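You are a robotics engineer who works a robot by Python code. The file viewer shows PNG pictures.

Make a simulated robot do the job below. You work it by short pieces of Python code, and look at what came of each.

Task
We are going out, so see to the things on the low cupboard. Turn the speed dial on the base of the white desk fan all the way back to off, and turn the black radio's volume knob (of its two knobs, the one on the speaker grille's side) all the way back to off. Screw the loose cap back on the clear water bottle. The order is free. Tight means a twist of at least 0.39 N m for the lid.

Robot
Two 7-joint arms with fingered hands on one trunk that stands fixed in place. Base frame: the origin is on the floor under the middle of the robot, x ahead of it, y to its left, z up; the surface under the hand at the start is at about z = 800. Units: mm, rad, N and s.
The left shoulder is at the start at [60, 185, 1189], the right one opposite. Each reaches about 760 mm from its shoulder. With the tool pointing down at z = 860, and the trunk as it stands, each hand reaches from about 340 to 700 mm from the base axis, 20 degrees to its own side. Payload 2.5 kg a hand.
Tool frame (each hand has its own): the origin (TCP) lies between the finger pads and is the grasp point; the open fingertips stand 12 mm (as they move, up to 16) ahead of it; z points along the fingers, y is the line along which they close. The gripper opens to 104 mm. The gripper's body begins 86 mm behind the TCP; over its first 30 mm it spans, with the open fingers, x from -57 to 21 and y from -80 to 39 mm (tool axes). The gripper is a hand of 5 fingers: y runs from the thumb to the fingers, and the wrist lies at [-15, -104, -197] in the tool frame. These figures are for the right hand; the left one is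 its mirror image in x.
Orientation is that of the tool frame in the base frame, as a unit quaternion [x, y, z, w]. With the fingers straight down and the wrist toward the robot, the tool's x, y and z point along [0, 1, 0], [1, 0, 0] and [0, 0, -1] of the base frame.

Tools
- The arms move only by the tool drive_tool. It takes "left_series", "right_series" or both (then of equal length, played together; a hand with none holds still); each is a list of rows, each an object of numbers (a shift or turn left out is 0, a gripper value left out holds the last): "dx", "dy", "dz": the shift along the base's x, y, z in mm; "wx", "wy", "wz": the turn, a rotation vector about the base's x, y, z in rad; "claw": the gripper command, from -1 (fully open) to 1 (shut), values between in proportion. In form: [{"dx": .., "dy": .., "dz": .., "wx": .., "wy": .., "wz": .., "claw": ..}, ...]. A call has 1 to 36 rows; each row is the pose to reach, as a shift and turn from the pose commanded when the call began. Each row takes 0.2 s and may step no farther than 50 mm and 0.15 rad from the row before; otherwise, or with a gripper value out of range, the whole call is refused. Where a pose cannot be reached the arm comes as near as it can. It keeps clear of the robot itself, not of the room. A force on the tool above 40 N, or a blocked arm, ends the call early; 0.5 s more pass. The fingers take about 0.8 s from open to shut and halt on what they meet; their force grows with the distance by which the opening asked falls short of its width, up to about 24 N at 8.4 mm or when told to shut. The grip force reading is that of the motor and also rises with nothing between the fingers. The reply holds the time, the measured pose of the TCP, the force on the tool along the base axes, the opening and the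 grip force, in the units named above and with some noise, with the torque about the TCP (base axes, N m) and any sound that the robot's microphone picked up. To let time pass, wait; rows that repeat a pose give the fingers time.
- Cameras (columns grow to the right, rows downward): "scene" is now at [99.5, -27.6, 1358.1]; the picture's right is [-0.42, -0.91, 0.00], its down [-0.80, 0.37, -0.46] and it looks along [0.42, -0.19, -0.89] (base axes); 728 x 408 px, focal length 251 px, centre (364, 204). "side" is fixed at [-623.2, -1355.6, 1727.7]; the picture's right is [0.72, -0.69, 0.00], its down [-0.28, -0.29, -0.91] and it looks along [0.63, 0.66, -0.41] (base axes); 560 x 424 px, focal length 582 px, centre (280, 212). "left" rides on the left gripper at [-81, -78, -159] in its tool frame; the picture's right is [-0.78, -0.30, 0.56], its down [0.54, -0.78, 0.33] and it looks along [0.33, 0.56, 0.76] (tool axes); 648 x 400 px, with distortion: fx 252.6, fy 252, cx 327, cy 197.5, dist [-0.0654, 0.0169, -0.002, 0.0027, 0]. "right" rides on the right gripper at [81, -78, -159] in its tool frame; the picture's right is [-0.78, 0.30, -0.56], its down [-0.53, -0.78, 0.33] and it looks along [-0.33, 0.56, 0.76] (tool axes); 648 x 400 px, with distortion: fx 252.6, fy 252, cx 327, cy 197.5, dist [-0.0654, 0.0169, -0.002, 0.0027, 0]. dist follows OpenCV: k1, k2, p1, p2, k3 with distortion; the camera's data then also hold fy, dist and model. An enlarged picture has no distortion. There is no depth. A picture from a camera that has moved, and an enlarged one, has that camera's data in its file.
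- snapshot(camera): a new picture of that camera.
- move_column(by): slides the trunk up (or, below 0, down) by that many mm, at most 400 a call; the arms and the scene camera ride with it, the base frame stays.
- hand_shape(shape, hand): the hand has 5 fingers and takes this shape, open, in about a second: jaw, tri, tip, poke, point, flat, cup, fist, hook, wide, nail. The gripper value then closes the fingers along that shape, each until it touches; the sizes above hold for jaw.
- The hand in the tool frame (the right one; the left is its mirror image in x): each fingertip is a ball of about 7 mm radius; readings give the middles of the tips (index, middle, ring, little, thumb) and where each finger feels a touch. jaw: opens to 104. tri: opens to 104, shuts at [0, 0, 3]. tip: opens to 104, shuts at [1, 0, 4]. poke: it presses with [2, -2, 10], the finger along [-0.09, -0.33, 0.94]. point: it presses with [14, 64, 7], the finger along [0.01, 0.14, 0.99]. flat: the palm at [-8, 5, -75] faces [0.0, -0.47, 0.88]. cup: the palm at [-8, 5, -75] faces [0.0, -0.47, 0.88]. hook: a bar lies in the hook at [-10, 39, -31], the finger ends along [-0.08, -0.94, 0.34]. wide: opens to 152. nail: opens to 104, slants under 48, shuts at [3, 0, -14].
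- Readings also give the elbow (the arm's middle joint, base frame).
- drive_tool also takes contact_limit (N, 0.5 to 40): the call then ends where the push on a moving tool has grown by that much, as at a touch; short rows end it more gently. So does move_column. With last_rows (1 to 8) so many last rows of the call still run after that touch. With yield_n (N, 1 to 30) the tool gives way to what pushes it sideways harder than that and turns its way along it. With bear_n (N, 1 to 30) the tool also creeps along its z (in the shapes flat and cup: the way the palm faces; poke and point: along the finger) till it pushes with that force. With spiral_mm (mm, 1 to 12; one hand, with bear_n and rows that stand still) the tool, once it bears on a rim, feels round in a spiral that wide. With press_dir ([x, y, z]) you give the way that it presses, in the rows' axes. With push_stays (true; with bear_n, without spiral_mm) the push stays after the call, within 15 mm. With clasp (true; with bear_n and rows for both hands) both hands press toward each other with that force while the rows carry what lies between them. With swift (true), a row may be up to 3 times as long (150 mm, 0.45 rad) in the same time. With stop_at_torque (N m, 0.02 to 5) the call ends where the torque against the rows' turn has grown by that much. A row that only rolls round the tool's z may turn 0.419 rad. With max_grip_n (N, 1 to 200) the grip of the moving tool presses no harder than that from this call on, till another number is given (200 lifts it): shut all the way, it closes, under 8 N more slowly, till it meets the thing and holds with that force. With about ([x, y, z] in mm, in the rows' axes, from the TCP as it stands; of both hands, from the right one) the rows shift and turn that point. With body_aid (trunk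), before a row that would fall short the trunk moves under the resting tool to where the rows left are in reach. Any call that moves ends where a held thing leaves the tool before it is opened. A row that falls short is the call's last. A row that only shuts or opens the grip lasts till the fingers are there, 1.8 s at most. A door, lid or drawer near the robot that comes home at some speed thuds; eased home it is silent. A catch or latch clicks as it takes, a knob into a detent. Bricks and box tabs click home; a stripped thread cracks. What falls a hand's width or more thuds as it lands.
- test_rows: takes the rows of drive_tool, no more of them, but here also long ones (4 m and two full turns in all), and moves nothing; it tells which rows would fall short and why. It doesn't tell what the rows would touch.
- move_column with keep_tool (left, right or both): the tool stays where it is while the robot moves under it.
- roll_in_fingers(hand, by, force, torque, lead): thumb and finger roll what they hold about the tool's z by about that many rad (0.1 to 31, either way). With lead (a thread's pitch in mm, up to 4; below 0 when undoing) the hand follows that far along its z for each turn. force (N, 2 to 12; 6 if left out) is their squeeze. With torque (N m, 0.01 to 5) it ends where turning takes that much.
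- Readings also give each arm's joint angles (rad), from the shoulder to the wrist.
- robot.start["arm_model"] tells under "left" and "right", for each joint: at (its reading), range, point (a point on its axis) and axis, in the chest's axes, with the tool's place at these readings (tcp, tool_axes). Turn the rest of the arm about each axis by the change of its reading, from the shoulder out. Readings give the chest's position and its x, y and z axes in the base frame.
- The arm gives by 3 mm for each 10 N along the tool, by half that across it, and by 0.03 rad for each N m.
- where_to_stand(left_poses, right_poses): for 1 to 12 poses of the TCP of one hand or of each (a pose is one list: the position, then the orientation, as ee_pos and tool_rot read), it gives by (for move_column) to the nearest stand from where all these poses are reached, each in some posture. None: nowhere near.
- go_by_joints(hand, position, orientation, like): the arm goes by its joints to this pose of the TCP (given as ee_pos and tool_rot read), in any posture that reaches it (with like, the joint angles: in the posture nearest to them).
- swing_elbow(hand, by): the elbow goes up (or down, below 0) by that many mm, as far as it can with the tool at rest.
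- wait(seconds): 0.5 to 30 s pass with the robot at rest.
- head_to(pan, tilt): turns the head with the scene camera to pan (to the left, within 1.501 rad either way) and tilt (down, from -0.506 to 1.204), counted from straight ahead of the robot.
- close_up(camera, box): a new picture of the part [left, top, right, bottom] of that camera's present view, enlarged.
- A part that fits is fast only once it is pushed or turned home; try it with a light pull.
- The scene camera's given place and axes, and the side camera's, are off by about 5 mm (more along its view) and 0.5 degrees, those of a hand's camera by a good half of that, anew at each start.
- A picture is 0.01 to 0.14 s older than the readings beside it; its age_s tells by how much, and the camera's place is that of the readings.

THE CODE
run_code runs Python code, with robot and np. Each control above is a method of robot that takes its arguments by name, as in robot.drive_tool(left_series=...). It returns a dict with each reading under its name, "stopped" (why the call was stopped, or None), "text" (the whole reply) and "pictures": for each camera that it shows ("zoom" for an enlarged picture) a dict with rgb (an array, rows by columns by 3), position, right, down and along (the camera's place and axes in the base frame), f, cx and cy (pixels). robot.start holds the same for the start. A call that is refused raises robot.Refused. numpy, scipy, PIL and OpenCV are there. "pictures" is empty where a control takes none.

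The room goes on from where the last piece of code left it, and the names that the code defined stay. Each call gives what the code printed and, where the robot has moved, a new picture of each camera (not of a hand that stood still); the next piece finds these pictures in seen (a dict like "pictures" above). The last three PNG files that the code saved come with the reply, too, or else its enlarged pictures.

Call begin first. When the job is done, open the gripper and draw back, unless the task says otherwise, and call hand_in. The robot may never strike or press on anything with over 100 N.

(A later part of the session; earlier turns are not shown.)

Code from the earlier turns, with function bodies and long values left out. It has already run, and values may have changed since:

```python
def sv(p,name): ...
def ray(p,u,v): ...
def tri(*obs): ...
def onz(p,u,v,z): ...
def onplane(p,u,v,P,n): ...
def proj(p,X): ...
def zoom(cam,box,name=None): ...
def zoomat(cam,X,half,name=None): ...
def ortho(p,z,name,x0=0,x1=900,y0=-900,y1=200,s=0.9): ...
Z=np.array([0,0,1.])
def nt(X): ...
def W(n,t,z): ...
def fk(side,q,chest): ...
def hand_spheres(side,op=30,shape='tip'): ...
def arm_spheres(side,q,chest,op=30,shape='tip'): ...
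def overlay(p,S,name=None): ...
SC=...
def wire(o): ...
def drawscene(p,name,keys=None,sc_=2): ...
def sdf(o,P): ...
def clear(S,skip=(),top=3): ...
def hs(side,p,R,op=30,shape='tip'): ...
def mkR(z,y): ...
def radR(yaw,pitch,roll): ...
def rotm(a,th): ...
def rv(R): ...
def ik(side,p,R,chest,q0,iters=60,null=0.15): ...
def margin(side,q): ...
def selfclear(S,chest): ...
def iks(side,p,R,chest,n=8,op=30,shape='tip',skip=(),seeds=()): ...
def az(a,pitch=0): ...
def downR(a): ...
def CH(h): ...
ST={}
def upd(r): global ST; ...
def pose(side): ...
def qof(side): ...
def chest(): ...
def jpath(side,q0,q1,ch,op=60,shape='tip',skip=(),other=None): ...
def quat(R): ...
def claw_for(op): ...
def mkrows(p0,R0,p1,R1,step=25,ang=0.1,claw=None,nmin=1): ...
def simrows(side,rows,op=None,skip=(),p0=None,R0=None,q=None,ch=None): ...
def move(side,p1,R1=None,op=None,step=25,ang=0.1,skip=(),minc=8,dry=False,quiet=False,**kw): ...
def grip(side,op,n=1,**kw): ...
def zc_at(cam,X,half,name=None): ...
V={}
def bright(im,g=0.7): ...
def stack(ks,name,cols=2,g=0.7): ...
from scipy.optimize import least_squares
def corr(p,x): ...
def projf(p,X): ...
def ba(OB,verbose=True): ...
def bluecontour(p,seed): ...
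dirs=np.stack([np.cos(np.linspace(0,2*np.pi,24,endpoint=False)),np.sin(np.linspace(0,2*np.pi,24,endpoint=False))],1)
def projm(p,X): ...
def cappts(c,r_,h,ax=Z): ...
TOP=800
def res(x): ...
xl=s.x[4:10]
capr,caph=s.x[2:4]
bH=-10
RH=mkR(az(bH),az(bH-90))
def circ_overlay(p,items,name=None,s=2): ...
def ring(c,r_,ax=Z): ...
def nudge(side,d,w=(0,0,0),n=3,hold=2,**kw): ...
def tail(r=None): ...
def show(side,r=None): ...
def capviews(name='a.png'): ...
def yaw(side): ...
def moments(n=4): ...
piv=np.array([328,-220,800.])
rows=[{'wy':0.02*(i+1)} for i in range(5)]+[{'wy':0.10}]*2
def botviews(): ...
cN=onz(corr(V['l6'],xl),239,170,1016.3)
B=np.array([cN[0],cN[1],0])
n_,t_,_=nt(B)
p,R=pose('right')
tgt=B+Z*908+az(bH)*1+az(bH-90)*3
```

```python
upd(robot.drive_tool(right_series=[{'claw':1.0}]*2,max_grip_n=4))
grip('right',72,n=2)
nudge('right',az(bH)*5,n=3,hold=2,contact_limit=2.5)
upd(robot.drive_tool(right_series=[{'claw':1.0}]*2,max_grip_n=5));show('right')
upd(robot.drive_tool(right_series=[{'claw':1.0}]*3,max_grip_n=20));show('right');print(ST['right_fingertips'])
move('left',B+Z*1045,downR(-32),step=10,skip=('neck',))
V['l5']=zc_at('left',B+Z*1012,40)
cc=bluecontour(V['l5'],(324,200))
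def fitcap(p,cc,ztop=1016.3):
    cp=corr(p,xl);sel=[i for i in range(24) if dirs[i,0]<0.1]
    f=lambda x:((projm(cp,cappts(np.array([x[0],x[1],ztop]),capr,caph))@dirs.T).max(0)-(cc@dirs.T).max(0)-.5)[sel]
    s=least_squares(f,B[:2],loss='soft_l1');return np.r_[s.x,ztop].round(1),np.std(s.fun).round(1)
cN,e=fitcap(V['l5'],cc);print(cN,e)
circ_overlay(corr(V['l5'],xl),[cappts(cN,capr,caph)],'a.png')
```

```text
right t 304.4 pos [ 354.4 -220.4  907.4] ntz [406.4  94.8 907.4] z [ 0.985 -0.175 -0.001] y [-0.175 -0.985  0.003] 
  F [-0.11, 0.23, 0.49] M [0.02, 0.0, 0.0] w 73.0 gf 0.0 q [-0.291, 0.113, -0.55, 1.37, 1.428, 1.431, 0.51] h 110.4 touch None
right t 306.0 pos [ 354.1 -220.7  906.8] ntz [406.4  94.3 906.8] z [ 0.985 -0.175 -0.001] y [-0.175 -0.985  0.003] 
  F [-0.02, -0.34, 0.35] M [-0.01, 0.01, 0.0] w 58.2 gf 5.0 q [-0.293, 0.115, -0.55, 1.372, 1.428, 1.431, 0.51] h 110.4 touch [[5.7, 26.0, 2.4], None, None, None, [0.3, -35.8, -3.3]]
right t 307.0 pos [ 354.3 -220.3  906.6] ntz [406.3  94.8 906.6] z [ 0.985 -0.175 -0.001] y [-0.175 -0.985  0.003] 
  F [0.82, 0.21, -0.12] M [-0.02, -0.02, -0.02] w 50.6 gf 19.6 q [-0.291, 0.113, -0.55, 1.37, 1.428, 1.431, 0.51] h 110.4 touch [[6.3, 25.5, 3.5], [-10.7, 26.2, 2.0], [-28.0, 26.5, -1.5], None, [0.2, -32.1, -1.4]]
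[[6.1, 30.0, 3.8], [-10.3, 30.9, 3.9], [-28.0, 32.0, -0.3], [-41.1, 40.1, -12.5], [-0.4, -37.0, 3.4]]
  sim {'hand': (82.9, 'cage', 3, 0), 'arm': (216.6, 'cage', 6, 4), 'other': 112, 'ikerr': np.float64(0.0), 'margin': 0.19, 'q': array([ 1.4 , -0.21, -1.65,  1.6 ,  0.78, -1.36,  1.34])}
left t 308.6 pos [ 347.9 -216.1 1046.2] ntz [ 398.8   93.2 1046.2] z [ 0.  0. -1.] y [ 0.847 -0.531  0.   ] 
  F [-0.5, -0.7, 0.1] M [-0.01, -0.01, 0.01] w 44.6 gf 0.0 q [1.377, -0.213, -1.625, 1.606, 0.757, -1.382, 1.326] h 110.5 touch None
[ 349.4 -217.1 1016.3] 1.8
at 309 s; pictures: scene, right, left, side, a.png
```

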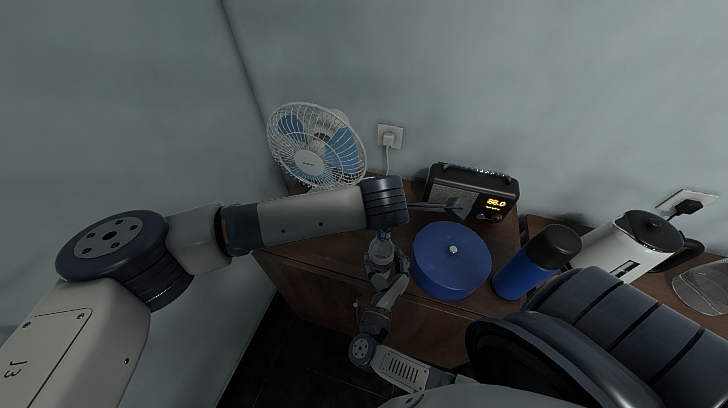

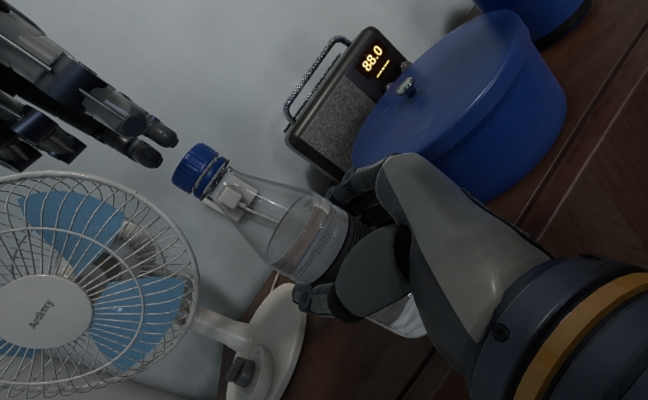

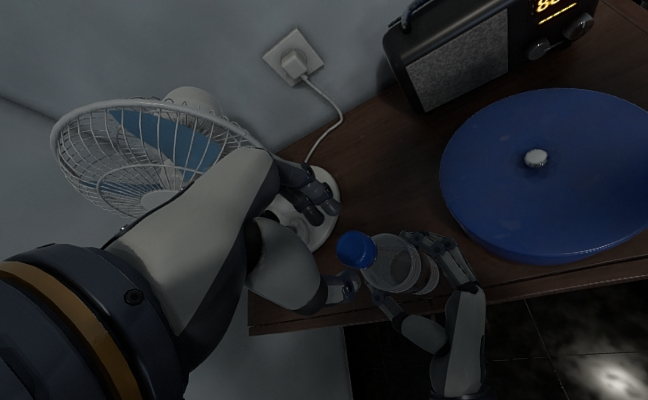

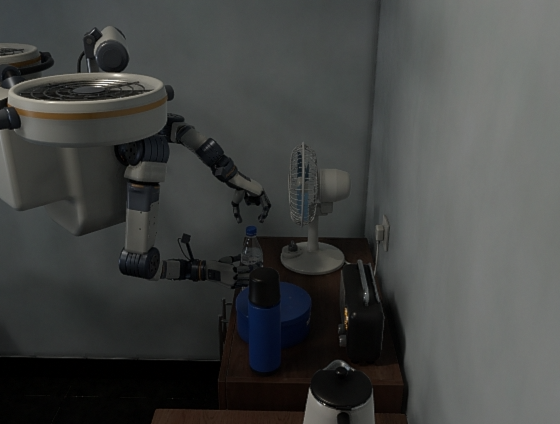

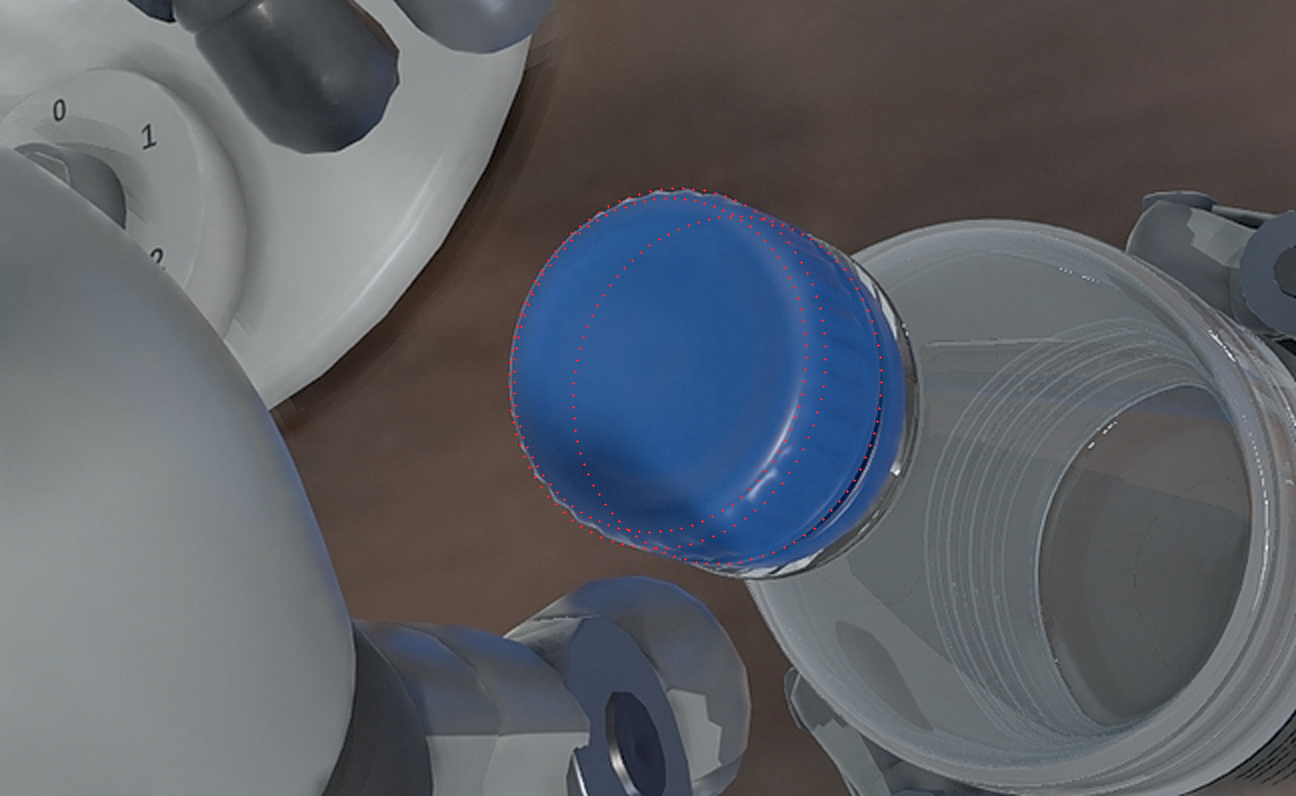

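```python
B=np.array([349.2,-217.1,0])
move('left',B+Z*1024,downR(-32),step=6,skip=('neck',),quiet=True)
upd(robot.wait(seconds=0.5));show('left')
p,R=pose('left');nudge('left',(B+Z*1014.3-p)*[0.7,0.7,1],[0,0,-0.04],n=4,hold=2,contact_limit=3)
upd(robot.drive_tool(left_series=[{'claw':1.0}]*3,max_grip_n=6));show('left');print(ST['left_fingertips'])
capviews()
```

```text
left t 312.5 pos [ 349.6 -216.1 1023.8] ntz [ 400.    94.4 1023.8] z [ 0.  0. -1.] y [ 0.847 -0.531  0.   ] 
  F [0.39, -0.04, 0.02] M [-0.01, 0.03, -0.02] w 44.6 gf 0.0 q [1.274, -0.209, -1.623, 1.578, 0.665, -1.379, 1.288] h 111.8 touch None
left t 313.9 pos [ 350.8 -216.2 1013.2] ntz [ 400.9   95.2 1013.2] z [-0.002 -0.001 -1.   ] y [ 0.826 -0.564 -0.001] 
  F [0.14, -0.29, 0.37] M [0.01, 0.0, 0.01] w 44.6 gf 0.0 q [1.21, -0.197, -1.6, 1.567, 0.62, -1.363, 1.215] h 111.5 touch None
left t 315.7 pos [ 350.8 -216.3 1013.2] ntz [ 401.    95.1 1013.2] z [-0.002 -0.001 -1.   ] y [ 0.826 -0.564 -0.001] 
  F [-0.02, 0.01, -0.06] M [-0.04, -0.03, 0.02] w 25.7 gf 5.2 q [1.21, -0.197, -1.6, 1.567, 0.618, -1.363, 1.216] h 111.5 touch [[-5.9, 13.9, 3.5], [5.3, 14.1, 4.0], None, None, [-0.4, -15.8, 1.9]]
[[-8.5, 18.3, 4.0], [9.8, 18.4, 4.1], [24.4, -6.9, -61.0], [36.2, -7.8, -66.2], [0.2, -21.5, 3.0]]
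at 317 s; pictures: scene, left, side, a.png
```

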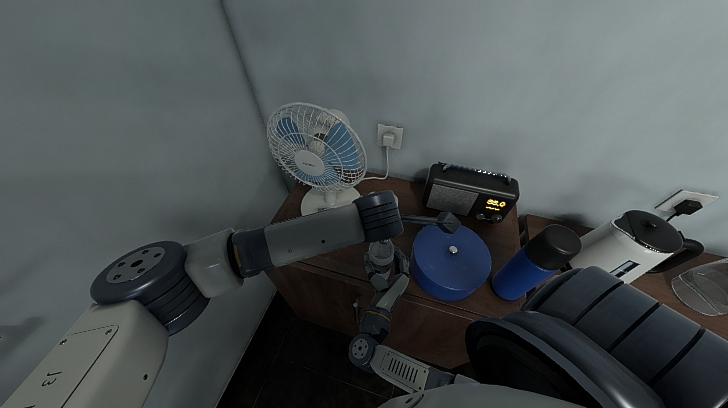

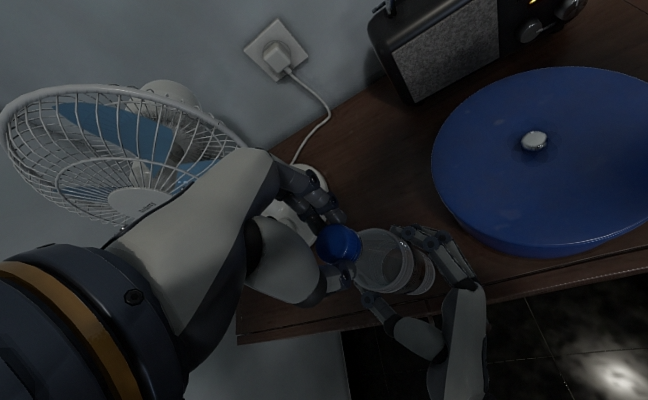

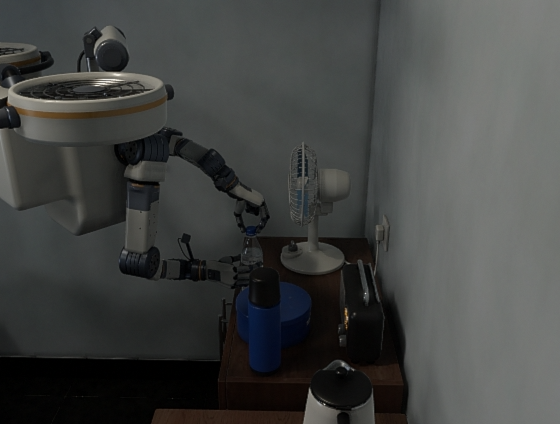

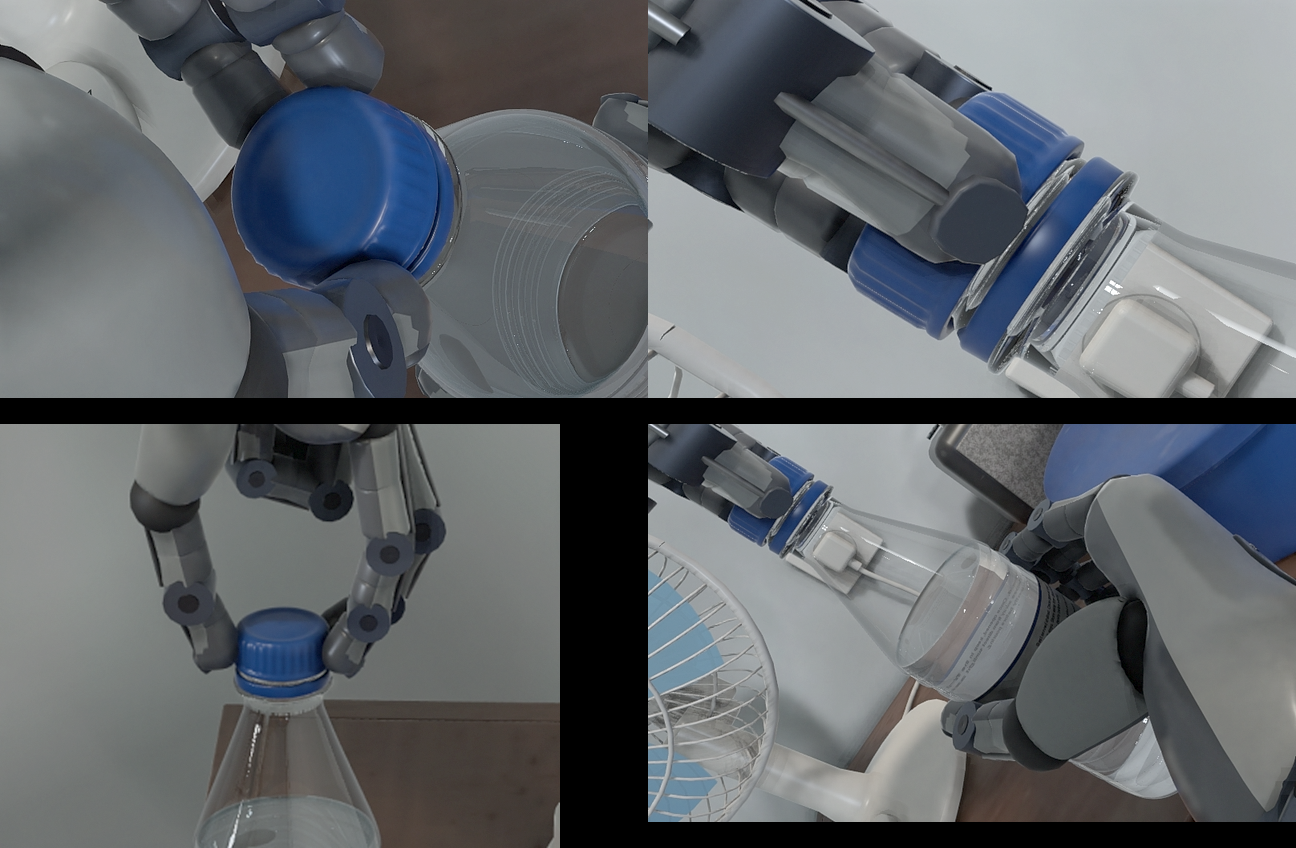

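```python
upd(robot.drive_tool(left_series=[{'claw':1.0}]*3,max_grip_n=200));show('left');show('right');print(ST['left_fingertips'])
print('zero',moments(2))
def twist(step=0.05):
    upd(robot.drive_tool(left_series=[{'wz':-step/2},{'wz':-step},{'wz':-step}],stop_at_torque=0.3))
    m0=ST['left_moment'][2];ml,mr=moments(2)
    print(yaw('left'),ST['left_ee_pos'],'F',ST['left_mean force'],'gf',ST['left_grasp_force'],'Mz',m0,ml[2],mr[2],'\n    L',ST.get('left_touch'),'\n    R',ST.get('right_touch'));tail()
    return (ml[2]-mr[2])/2
for i in range(7):
    m=twist()
    if m>0.3 or ST.get('left_touch') is None or np.linalg.norm(ST['left_mean force'])>6: break
capviews()
```

```text
left t 319.7 pos [ 350.7 -216.3 1012.8] ntz [ 400.9   95.  1012.8] z [-0.002 -0.001 -1.   ] y [ 0.826 -0.564 -0.001] 
  F [0.29, -0.19, -0.03] M [-0.03, -0.05, -0.02] w 22.3 gf 23.7 q [1.21, -0.195, -1.6, 1.567, 0.618, -1.361, 1.216] h 111.5 touch [[-6.4, 14.1, 3.4], [6.7, 14.5, 3.5], None, None, [-0.7, -14.7, 2.2]]
right t 319.7 pos [ 354.3 -220.3  906.8] ntz [406.3  94.8 906.8] z [ 0.985 -0.175 -0.001] y [-0.175 -0.985  0.003] 
  F [0.46, 0.27, 1.08] M [-0.03, 0.03, 0.03] w 50.1 gf 20.0 q [-0.29, 0.113, -0.55, 1.363, 1.428, 1.431, 0.515] h 111.5 touch [[5.6, 25.8, 2.9], [-11.6, 25.6, 1.9], [-27.9, 27.0, -0.7], None, [0.2, -32.7, -2.5]]
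[[-8.5, 18.3, 4.0], [8.9, 17.7, 3.6], [24.9, -3.5, -65.0], [36.6, -5.9, -69.9], [-0.5, -20.0, 2.8]]
zero (array([-0.04 , -0.005,  0.015]), array([0.   , 0.015, 0.   ]))
-36.8 [350.8, -216.1, 1012.8] F [-0.57, 0.41, 0.21] gf 24.5 Mz 0.07 0.06 -0.04 
    L [[-6.6, 14.0, 3.8], [6.7, 13.9, 2.6], None, None, [-1.8, -15.0, 1.5]] 
    R [[6.0, 26.7, 2.5], [-11.1, 25.7, 2.1], [-27.6, 26.5, -0.8], None, [0.0, -34.0, -1.5]]
[]
-39.7 [350.4, -216.7, 1013.0] F [0.35, 1.25, 0.31] gf 24.5 Mz 0.15 0.15 -0.125 
    L [[-6.7, 14.0, 4.3], [6.8, 13.5, 2.5], None, None, [-0.3, -15.1, 3.5]] 
    R [[5.8, 26.3, 3.1], [-11.6, 26.0, 2.1], [-28.1, 27.1, -0.7], None, [0.5, -32.6, -1.8]]
[]
-42.2 [350.7, -216.3, 1013.0] F [0.11, 0.97, -0.13] gf 23.8 Mz 0.27 0.26 -0.25 
    L [[-6.7, 14.0, 3.9], [6.8, 14.3, 3.1], None, None, [-0.7, -14.5, 1.6]] 
    R [[5.9, 26.1, 3.4], [-10.5, 25.6, 2.1], [-28.5, 25.5, -0.8], None, [-0.1, -32.9, -1.6]]
[]
-45.1 [350.4, -217.5, 1013.8] F [-0.74, 1.88, 0.26] gf 23.4 Mz 0.29 0.355 -0.335 
    L [[-6.2, 15.3, 5.2], [7.2, 14.1, 4.2], None, None, [-1.4, -14.7, 3.2]] 
    R [[6.2, 25.7, 2.5], [-11.4, 26.0, 2.0], [-27.8, 25.7, -1.4], None, [-0.1, -32.4, -1.8]]
[]
at 330 s; pictures: scene, left, side, a.png
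```

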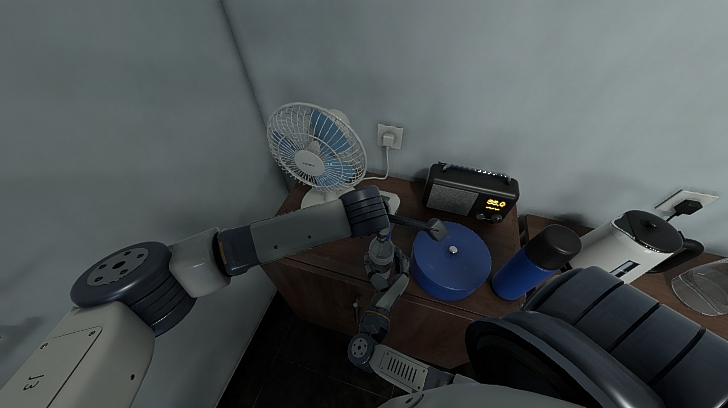

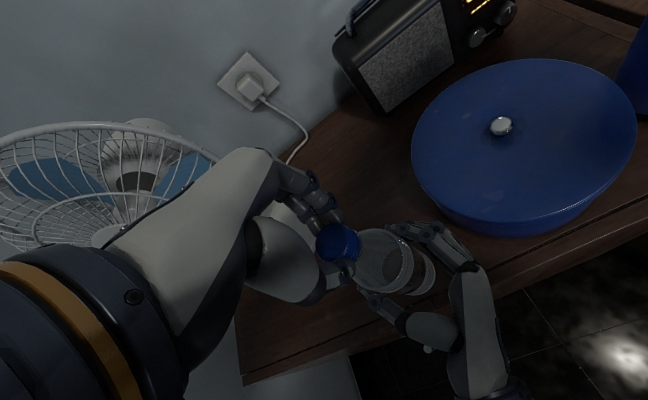

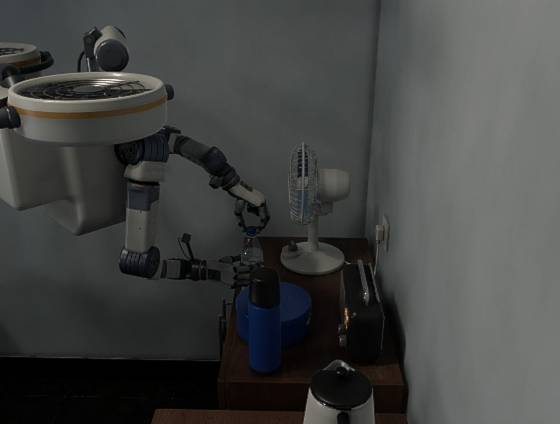

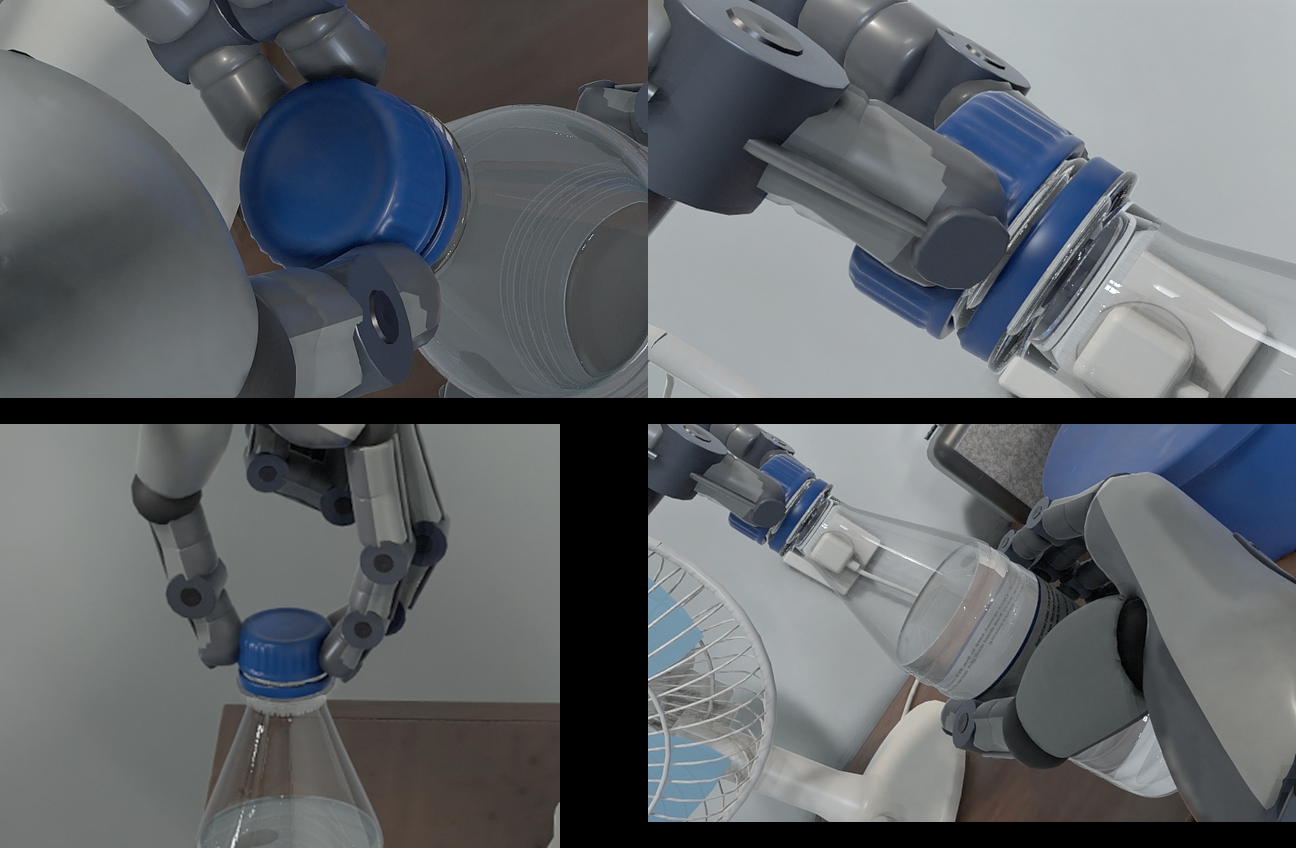

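```python
for i in range(5):
    m=twist(0.04)
    if m>0.48 or ST.get('left_touch') is None or np.linalg.norm(ST['left_mean force'])>6: break
print(moments(4))
capviews()
```

```text
-47.4 [350.5, -217.3, 1013.7] F [-0.88, 1.19, 0.53] gf 24.2 Mz 0.39 0.415 -0.375 
    L [[-7.7, 13.3, 4.3], [7.5, 14.1, 4.3], None, None, [0.5, -14.8, 3.0]] 
    R [[6.1, 25.7, 2.9], [-10.4, 26.0, 2.0], [-28.2, 26.4, -0.5], None, [0.0, -33.6, -2.2]]
[]
-49.4 [351.1, -217.6, 1014.5] F [-0.9, 1.01, 0.09] gf 23.5 Mz 0.45 0.415 -0.41 
    L [[-6.4, 14.0, 3.3], [7.1, 14.9, 3.9], None, None, [-0.6, -14.6, 2.5]] 
    R [[6.1, 26.4, 2.8], [-10.8, 25.7, 1.8], [-28.4, 27.0, -1.1], None, [-0.7, -34.0, -2.1]]
[]
-51.8 [349.1, -217.5, 1013.3] F [-0.33, 0.89, 2.68] gf 24.8 Mz 0.47 0.435 -0.405 
    L [[-7.2, 14.0, 3.6], [6.3, 14.7, 4.3], None, None, [0.9, -15.2, 2.7]] 
    R [[6.9, 26.3, 3.0], [-11.3, 25.7, 1.9], [-27.3, 27.1, 0.0], None, [0.0, -34.8, -1.0]]
[]
-54.4 [349.6, -217.6, 1013.4] F [-1.35, -0.65, 0.26] gf 24.1 Mz 0.34 0.375 -0.405 
    L [[-6.5, 13.3, 4.4], [7.1, 15.1, 3.0], None, None, [1.1, -14.9, 2.6]] 
    R [[6.9, 25.9, 3.4], [-11.0, 26.7, 1.5], [-27.8, 26.9, -1.2], None, [0.2, -33.4, -2.0]]
[]
-56.8 [350.6, -217.7, 1012.2] F [-1.08, -0.62, -0.08] gf 24.4 Mz 0.37 0.305 -0.325 
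    L [[-7.3, 13.1, 3.3], [7.6, 13.7, 3.2], None, None, [1.8, -15.0, 1.1]] 
    R [[6.2, 26.1, 2.9], [-12.0, 25.9, 1.1], [-28.0, 27.2, -0.6], None, [0.5, -34.2, -2.0]]
[]
(array([-0.005, -0.008,  0.212]), array([-0.005, -0.003, -0.222]))
at 345 s; pictures: scene, left, side, a.png
```

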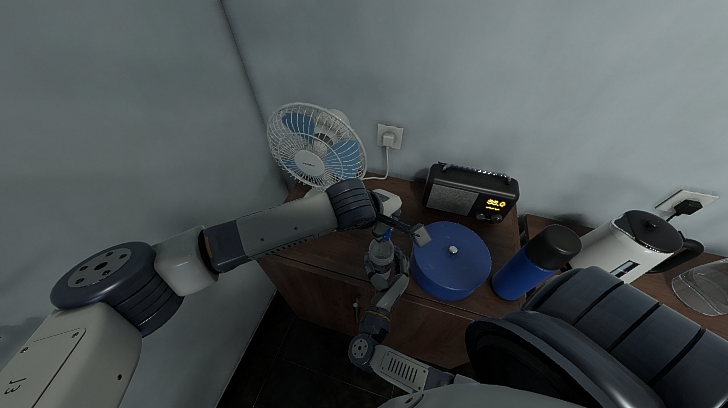

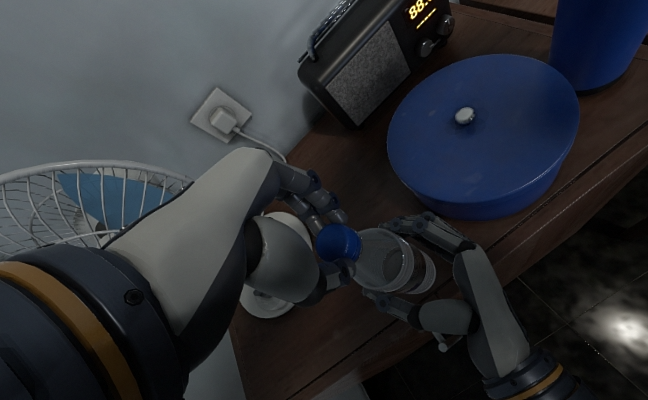

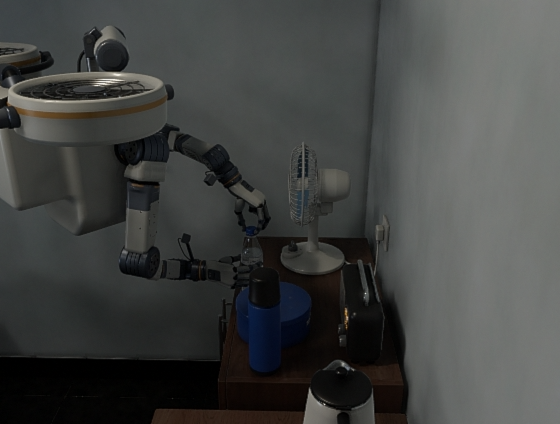

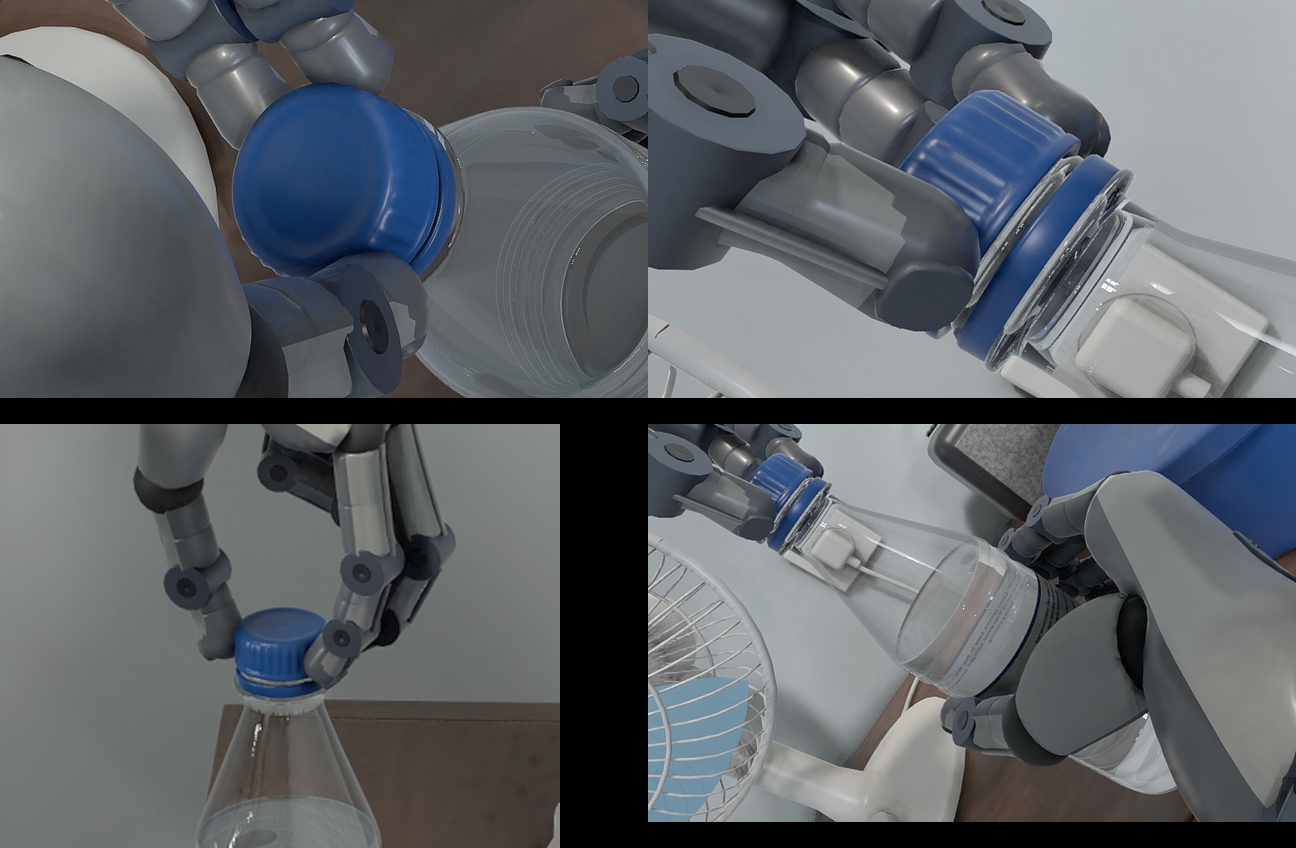

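```python
def regrip(a0=-36,z=1013.5):
    upd(robot.drive_tool(left_series=[{'claw':1.0}]*2,max_grip_n=6))
    grip('left',44,n=2)
    p,R=pose('left');dy=np.radians(a0-yaw('left'))+0.05
    rows=mkrows(p,R,p,rotm(Z,dy)@R,ang=0.1);upd(robot.drive_tool(left_series=rows))
    nudge('left',[0,0,z-ST['left_ee_pos'][2]],[0,0,-0.05],n=2,hold=2)
    upd(robot.drive_tool(left_series=[{'claw':1.0}]*3,max_grip_n=6));show('left')
regrip()
V['rib0']=zc_at('right',B+Z*1008,34)
capviews()
```

```text
left t 351.8 pos [ 350.  -218.3 1014.1] ntz [ 401.8   93.1 1014.1] z [-0.004 -0.    -1.   ] y [ 0.812 -0.584 -0.004] 
  F [-0.33, -0.22, -0.25] M [0.0, -0.02, -0.03] w 43.1 gf 0.0 q [1.203, -0.188, -1.593, 1.567, 0.621, -1.344, 1.187] h 111.3 touch None
left t 353.7 pos [ 349.7 -218.4 1013.9] ntz [ 401.7   92.8 1013.9] z [-0.007 -0.004 -1.   ] y [ 0.813 -0.583 -0.004] 
  F [-0.26, 0.19, 0.04] M [0.0, -0.03, -0.03] w 23.2 gf 5.7 q [1.201, -0.188, -1.595, 1.569, 0.621, -1.344, 1.187] h 111.3 touch [[-5.6, 13.2, 3.4], [7.2, 15.0, 4.1], None, None, [-0.5, -14.6, 2.5]]
at 355 s; pictures: scene, left, side, a.png
```

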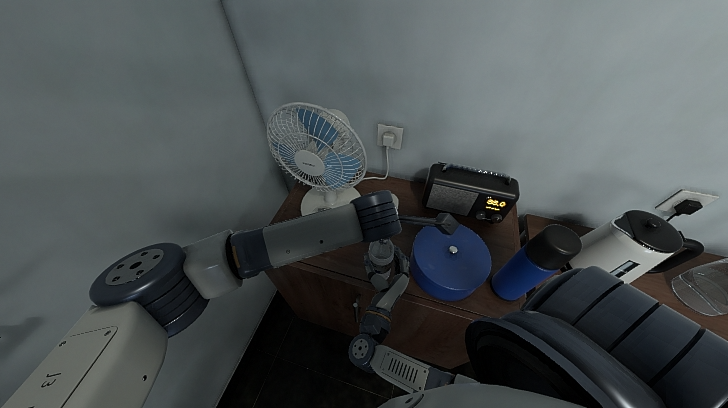

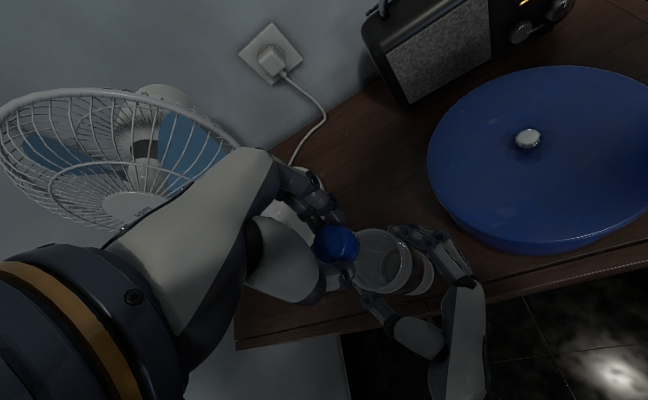

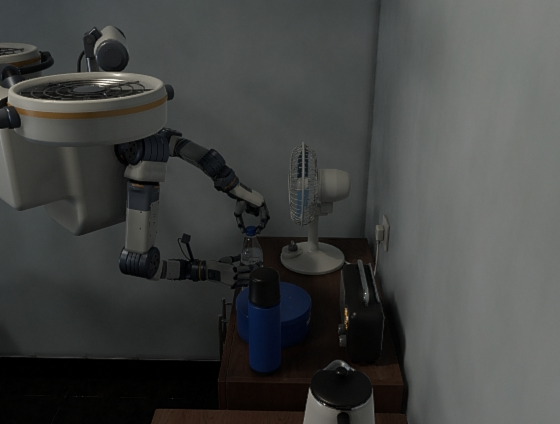

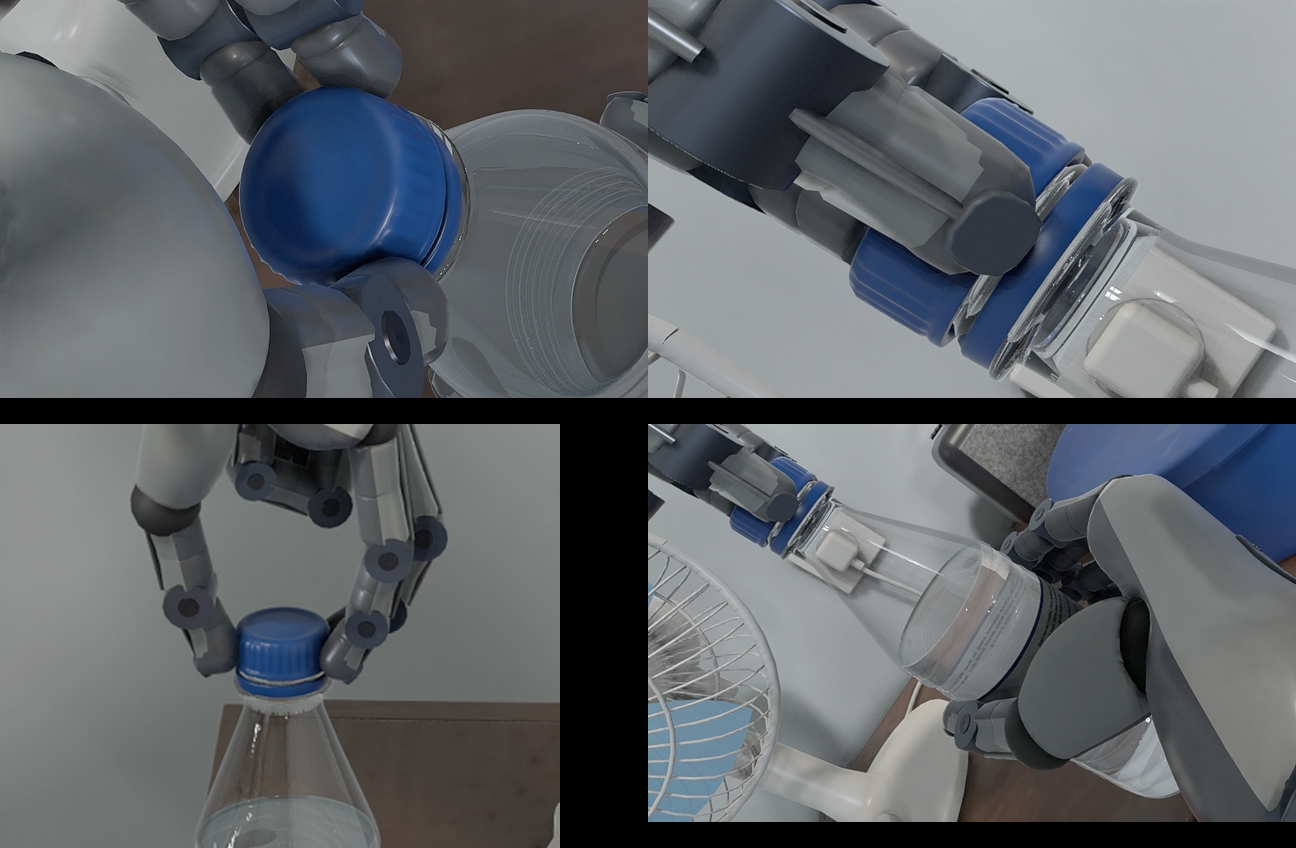

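```python
upd(robot.drive_tool(left_series=[{'claw':1.0}]*2,max_grip_n=200));show('left')
rows=[{'wz':-0.03*(i+1)} for i in range(11)]
upd(robot.drive_tool(left_series=rows,stop_at_torque=0.5));show('left');show('right');print(yaw('left'),ST['left_fingertips'])
for i in range(3): print(moments(1))
capviews()
```

```text
left t 357.7 pos [ 349.6 -218.5 1013.7] ntz [ 401.7   92.7 1013.7] z [-0.007 -0.004 -1.   ] y [ 0.813 -0.583 -0.004] 
  F [-0.14, -0.24, 0.29] M [0.01, 0.02, -0.03] w 20.7 gf 24.1 q [1.201, -0.188, -1.595, 1.569, 0.62, -1.344, 1.187] h 111.3 touch [[-6.9, 13.8, 4.3], [8.7, 15.3, 3.7], None, None, [1.3, -15.4, 2.5]]
left t 361.4 pos [ 351.1 -217.2 1012.5] ntz [ 401.8   94.7 1012.5] z [-0.005  0.003 -1.   ] y [ 0.588 -0.809 -0.005] 
  F [-1.7, -1.1, 0.7] M [-0.01, -0.05, 0.37] w 20.0 gf 23.5 q [1.229, -0.11, -1.583, 1.567, 0.775, -1.129, 0.833] h 111.3 touch [[-6.4, 12.4, 3.3], [7.2, 13.8, 4.0], None, None, [-1.6, -14.4, 2.6]]
right t 361.4 pos [ 354.7 -221.2  906.7] ntz [407.2  94.4 906.7] z [ 0.983 -0.186 -0.003] y [-0.186 -0.983  0.   ] 
  F [1.5, 0.1, -0.1] M [-0.05, 0.05, -0.34] w 49.9 gf 20.2 q [-0.286, 0.106, -0.546, 1.358, 1.428, 1.436, 0.511] h 111.3 touch [[7.3, 26.3, 2.0], [-11.0, 24.7, 2.3], [-28.1, 26.3, -1.2], None, [0.6, -33.6, -3.3]]
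-54.0 [[-9.8, 17.4, 3.4], [9.5, 17.5, 4.4], [24.4, -4.6, -65.0], [37.2, -6.8, -71.6], [-2.2, -19.4, 2.9]]
(array([-0.03, -0.03,  0.37]), array([-0.03,  0.05, -0.37]))
(array([ 0.  , -0.01,  0.38]), array([-0.05,  0.07, -0.35]))
(array([ 0.  , -0.03,  0.37]), array([-0.09,  0.01, -0.36]))
at 364 s; pictures: scene, left, side, a.png
```

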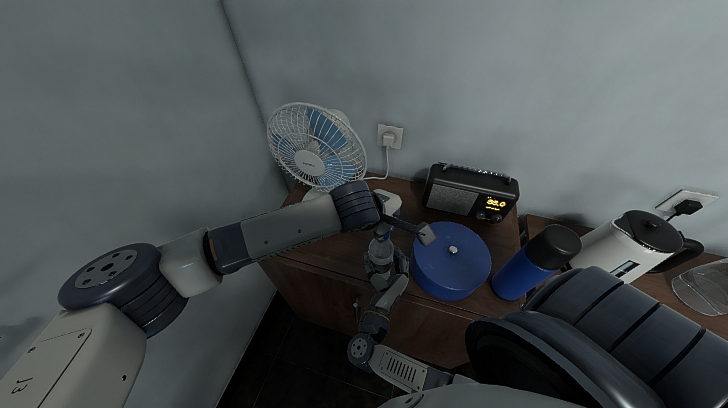

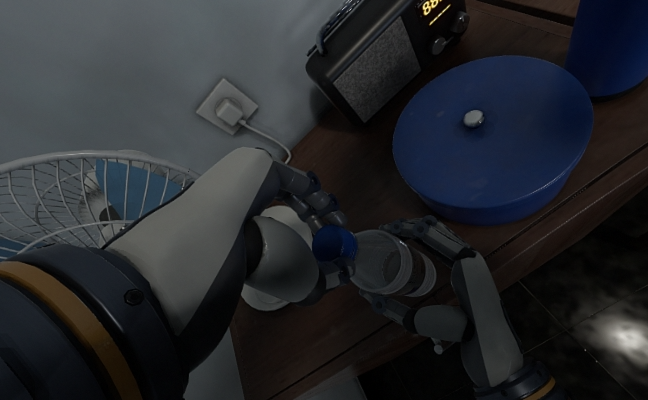

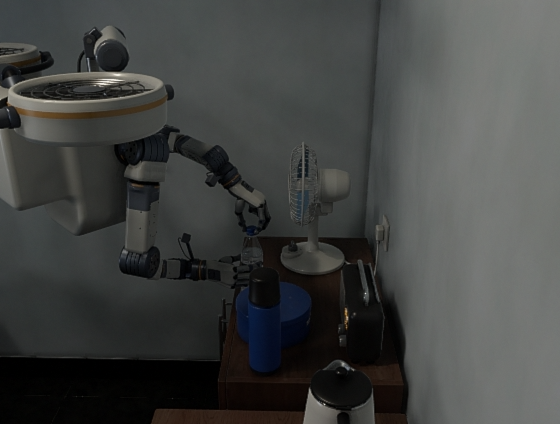

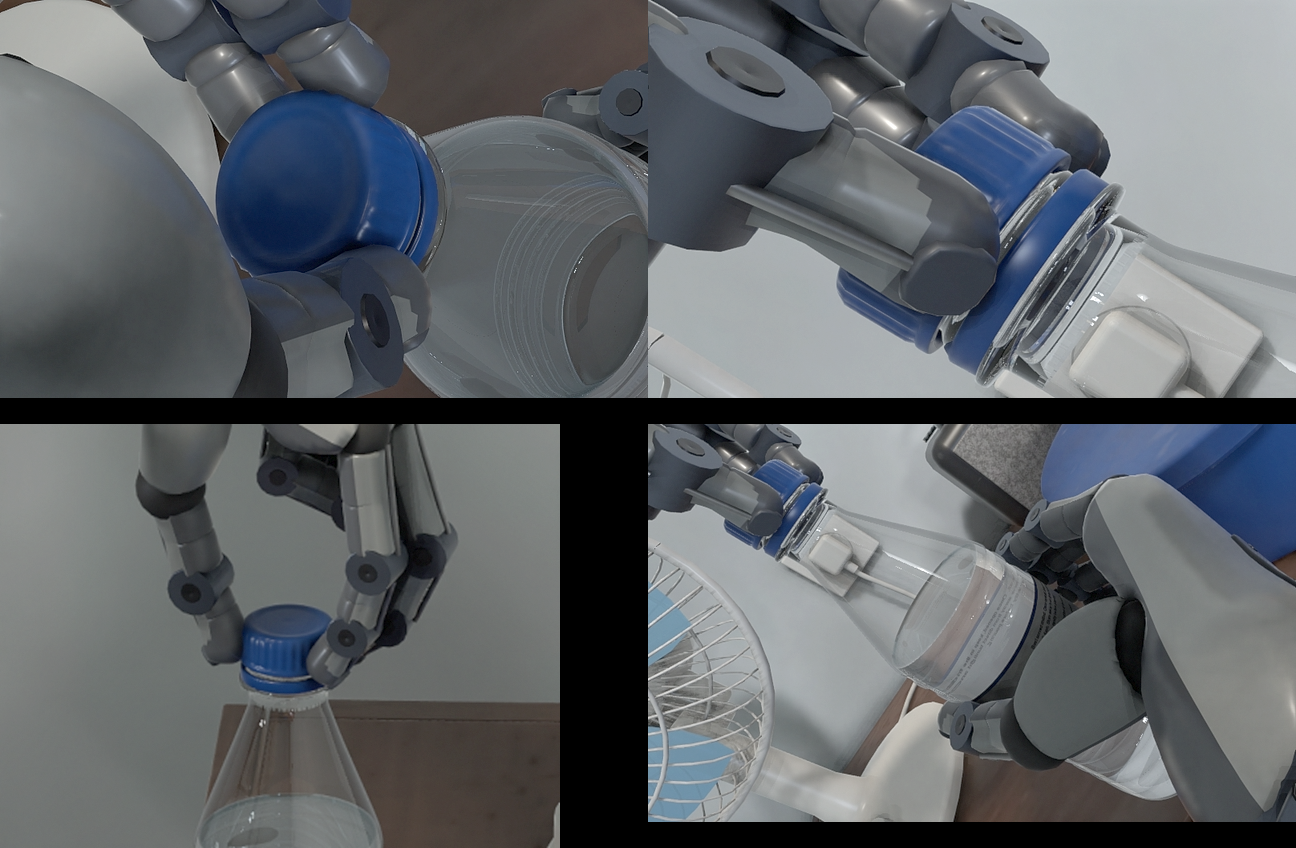

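```python
regrip(a0=-40,z=1013.5);show('right')
upd(robot.drive_tool(left_series=[{'claw':1.0}]*2,max_grip_n=200));show('left')
pr=robot.snapshot(camera='right')['pictures']['right'];u,v=proj(pr,B+Z*1010);boxR=[u-55,v-34,u+55,v+34]
u,v=proj(pr,B+Z*905);boxL=[u-65,v-40,u+65,v+40]
pl=robot.snapshot(camera='left')['pictures']['left'];u,v=proj(pl,B+Z*1012);boxC=[u-55,v-34,u+55,v+34]
SEQ=[]
def rec(m): SEQ.append((yaw('left'),m,zoom('right',boxR)['rgb'],zoom('right',boxL)['rgb'],zoom('left',boxC)['rgb']))
rec(0)
for i in range(7):
    m=twist(0.05);rec(m)
    t=ST.get('left_touch')
    if m>0.5 or t is None or t[0] is None or t[1] is None: break
stack([s[2] for s in SEQ],'a.png',cols=3);stack([s[4] for s in SEQ],'b.png',cols=3);stack([SEQ[0][3],SEQ[-1][3]],'c.png')
```

```text
left t 371.1 pos [ 349.7 -218.6 1013.7] ntz [ 401.8   92.7 1013.7] z [-0.005 -0.003 -1.   ] y [ 0.764 -0.645 -0.003] 
  F [-0.1, -0.44, 0.5] M [0.0, 0.01, 0.01] w 42.8 gf 0.0 q [1.216, -0.166, -1.592, 1.578, 0.656, -1.292, 1.112] h 110.6 touch None
left t 373.0 pos [ 349.9 -218.4 1013.5] ntz [ 401.8   93.  1013.5] z [-0.005 -0.003 -1.   ] y [ 0.764 -0.645 -0.003] 
  F [-0.12, 0.12, 0.08] M [0.02, -0.02, -0.02] w 23.9 gf 6.0 q [1.216, -0.166, -1.593, 1.578, 0.656, -1.292, 1.112] h 110.6 touch [[-7.3, 13.1, 3.5], [6.2, 15.0, 3.8], None, None, [-1.0, -15.7, 2.5]]
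right t 373.0 pos [ 354.8 -220.5  907.1] ntz [406.8  95.  907.1] z [ 0.984 -0.176 -0.003] y [-0.176 -0.984  0.002] 
  F [-0.63, -0.96, 0.06] M [-0.04, -0.01, -0.02] w 49.8 gf 19.9 q [-0.293, 0.115, -0.55, 1.372, 1.428, 1.431, 0.51] h 110.6 touch [[6.6, 25.2, 2.5], [-10.9, 25.1, 2.5], [-28.6, 25.3, -1.9], None, [0.7, -34.7, -3.6]]
left t 373.9 pos [ 349.8 -218.6 1013.5] ntz [ 401.9   92.8 1013.5] z [-0.005 -0.003 -1.   ] y [ 0.765 -0.644 -0.003] 
  F [-0.46, 0.28, -0.1] M [-0.02, 0.03, 0.01] w 21.3 gf 23.8 q [1.215, -0.166, -1.593, 1.578, 0.656, -1.292, 1.112] h 110.6 touch [[-7.7, 14.0, 3.3], [7.7, 15.0, 4.3], None, None, [0.6, -14.8, 3.3]]
-42.6 [350.0, -217.2, 1012.6] F [-1.39, -0.25, 0.03] gf 24.0 Mz 0.04 0.08 -0.095 
    L [[-7.2, 13.8, 3.7], [5.9, 15.2, 3.5], None, None, [-0.2, -15.1, 3.0]] 
    R [[5.6, 26.6, 3.1], [-10.8, 26.1, 2.8], [-26.2, 26.2, -1.0], None, [0.0, -34.2, -3.3]]
[]
-45.4 [349.8, -217.3, 1012.6] F [-0.66, 0.47, -0.12] gf 23.6 Mz 0.14 0.15 -0.13 
    L [[-6.6, 14.0, 4.2], [5.6, 15.1, 4.2], None, None, [-1.0, -15.0, 2.9]] 
    R [[5.3, 26.2, 3.1], [-11.1, 26.1, 2.5], [-26.7, 25.6, -0.9], None, [0.4, -33.6, -3.1]]
[]
-48.4 [350.5, -218.7, 1014.1] F [-0.76, -0.37, -0.11] gf 24.0 Mz 0.18 0.17 -0.19 
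    L [[-5.9, 13.3, 4.3], [8.0, 14.7, 4.1], None, None, [0.2, -15.0, 2.6]] 
    R [[5.5, 25.8, 3.5], [-10.7, 24.2, 2.7], [-27.2, 26.1, -0.8], None, [0.0, -34.2, -3.7]]
[]
-51.0 [350.6, -218.8, 1012.2] F [-1.21, -1.57, -0.01] gf 24.2 Mz 0.3 0.275 -0.29 
    L [[-6.7, 14.5, 3.9], [8.4, 13.9, 3.8], None, None, [-0.8, -14.5, 2.7]] 
    R [[5.6, 24.9, 2.8], [-11.6, 25.0, 2.7], [-26.9, 26.3, -0.9], None, [-0.2, -33.8, -3.1]]
[]
-53.6 [350.4, -219.2, 1012.2] F [-1.1, -0.39, 0.12] gf 24.1 Mz 0.36 0.355 -0.34 
    L [[-6.1, 12.7, 3.9], [8.6, 14.9, 4.7], None, None, [0.0, -15.4, 3.0]] 
    R [[5.7, 24.4, 2.6], [-11.2, 25.1, 2.5], [-26.8, 26.0, -0.7], None, [-0.2, -34.3, -3.1]]
[]
-56.4 [349.5, -218.3, 1012.8] F [-1.16, -0.25, 0.32] gf 24.0 Mz 0.39 0.395 -0.405 
    L [[-8.2, 11.9, 4.1], [8.0, 15.5, 3.3], None, None, [1.4, -14.7, 2.9]] 
    R [[5.9, 24.7, 2.4], [-11.0, 24.5, 1.9], [-28.2, 26.3, -1.5], None, [0.1, -33.8, -3.3]]
[]
-59.3 [349.8, -218.2, 1012.9] F [-1.65, -0.78, 0.12] gf 24.2 Mz 0.5 0.465 -0.465 
    L [[-8.1, 11.9, 3.6], [7.6, 15.5, 3.3], None, None, [0.4, -15.2, 3.0]] 
    R [[5.8, 25.1, 2.7], [-11.0, 26.1, 2.9], [-27.8, 25.4, -0.8], None, [-0.1, -33.7, -3.4]]
[]
at 391 s; pictures: scene, left, side, a.png, b.png, c.png
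```

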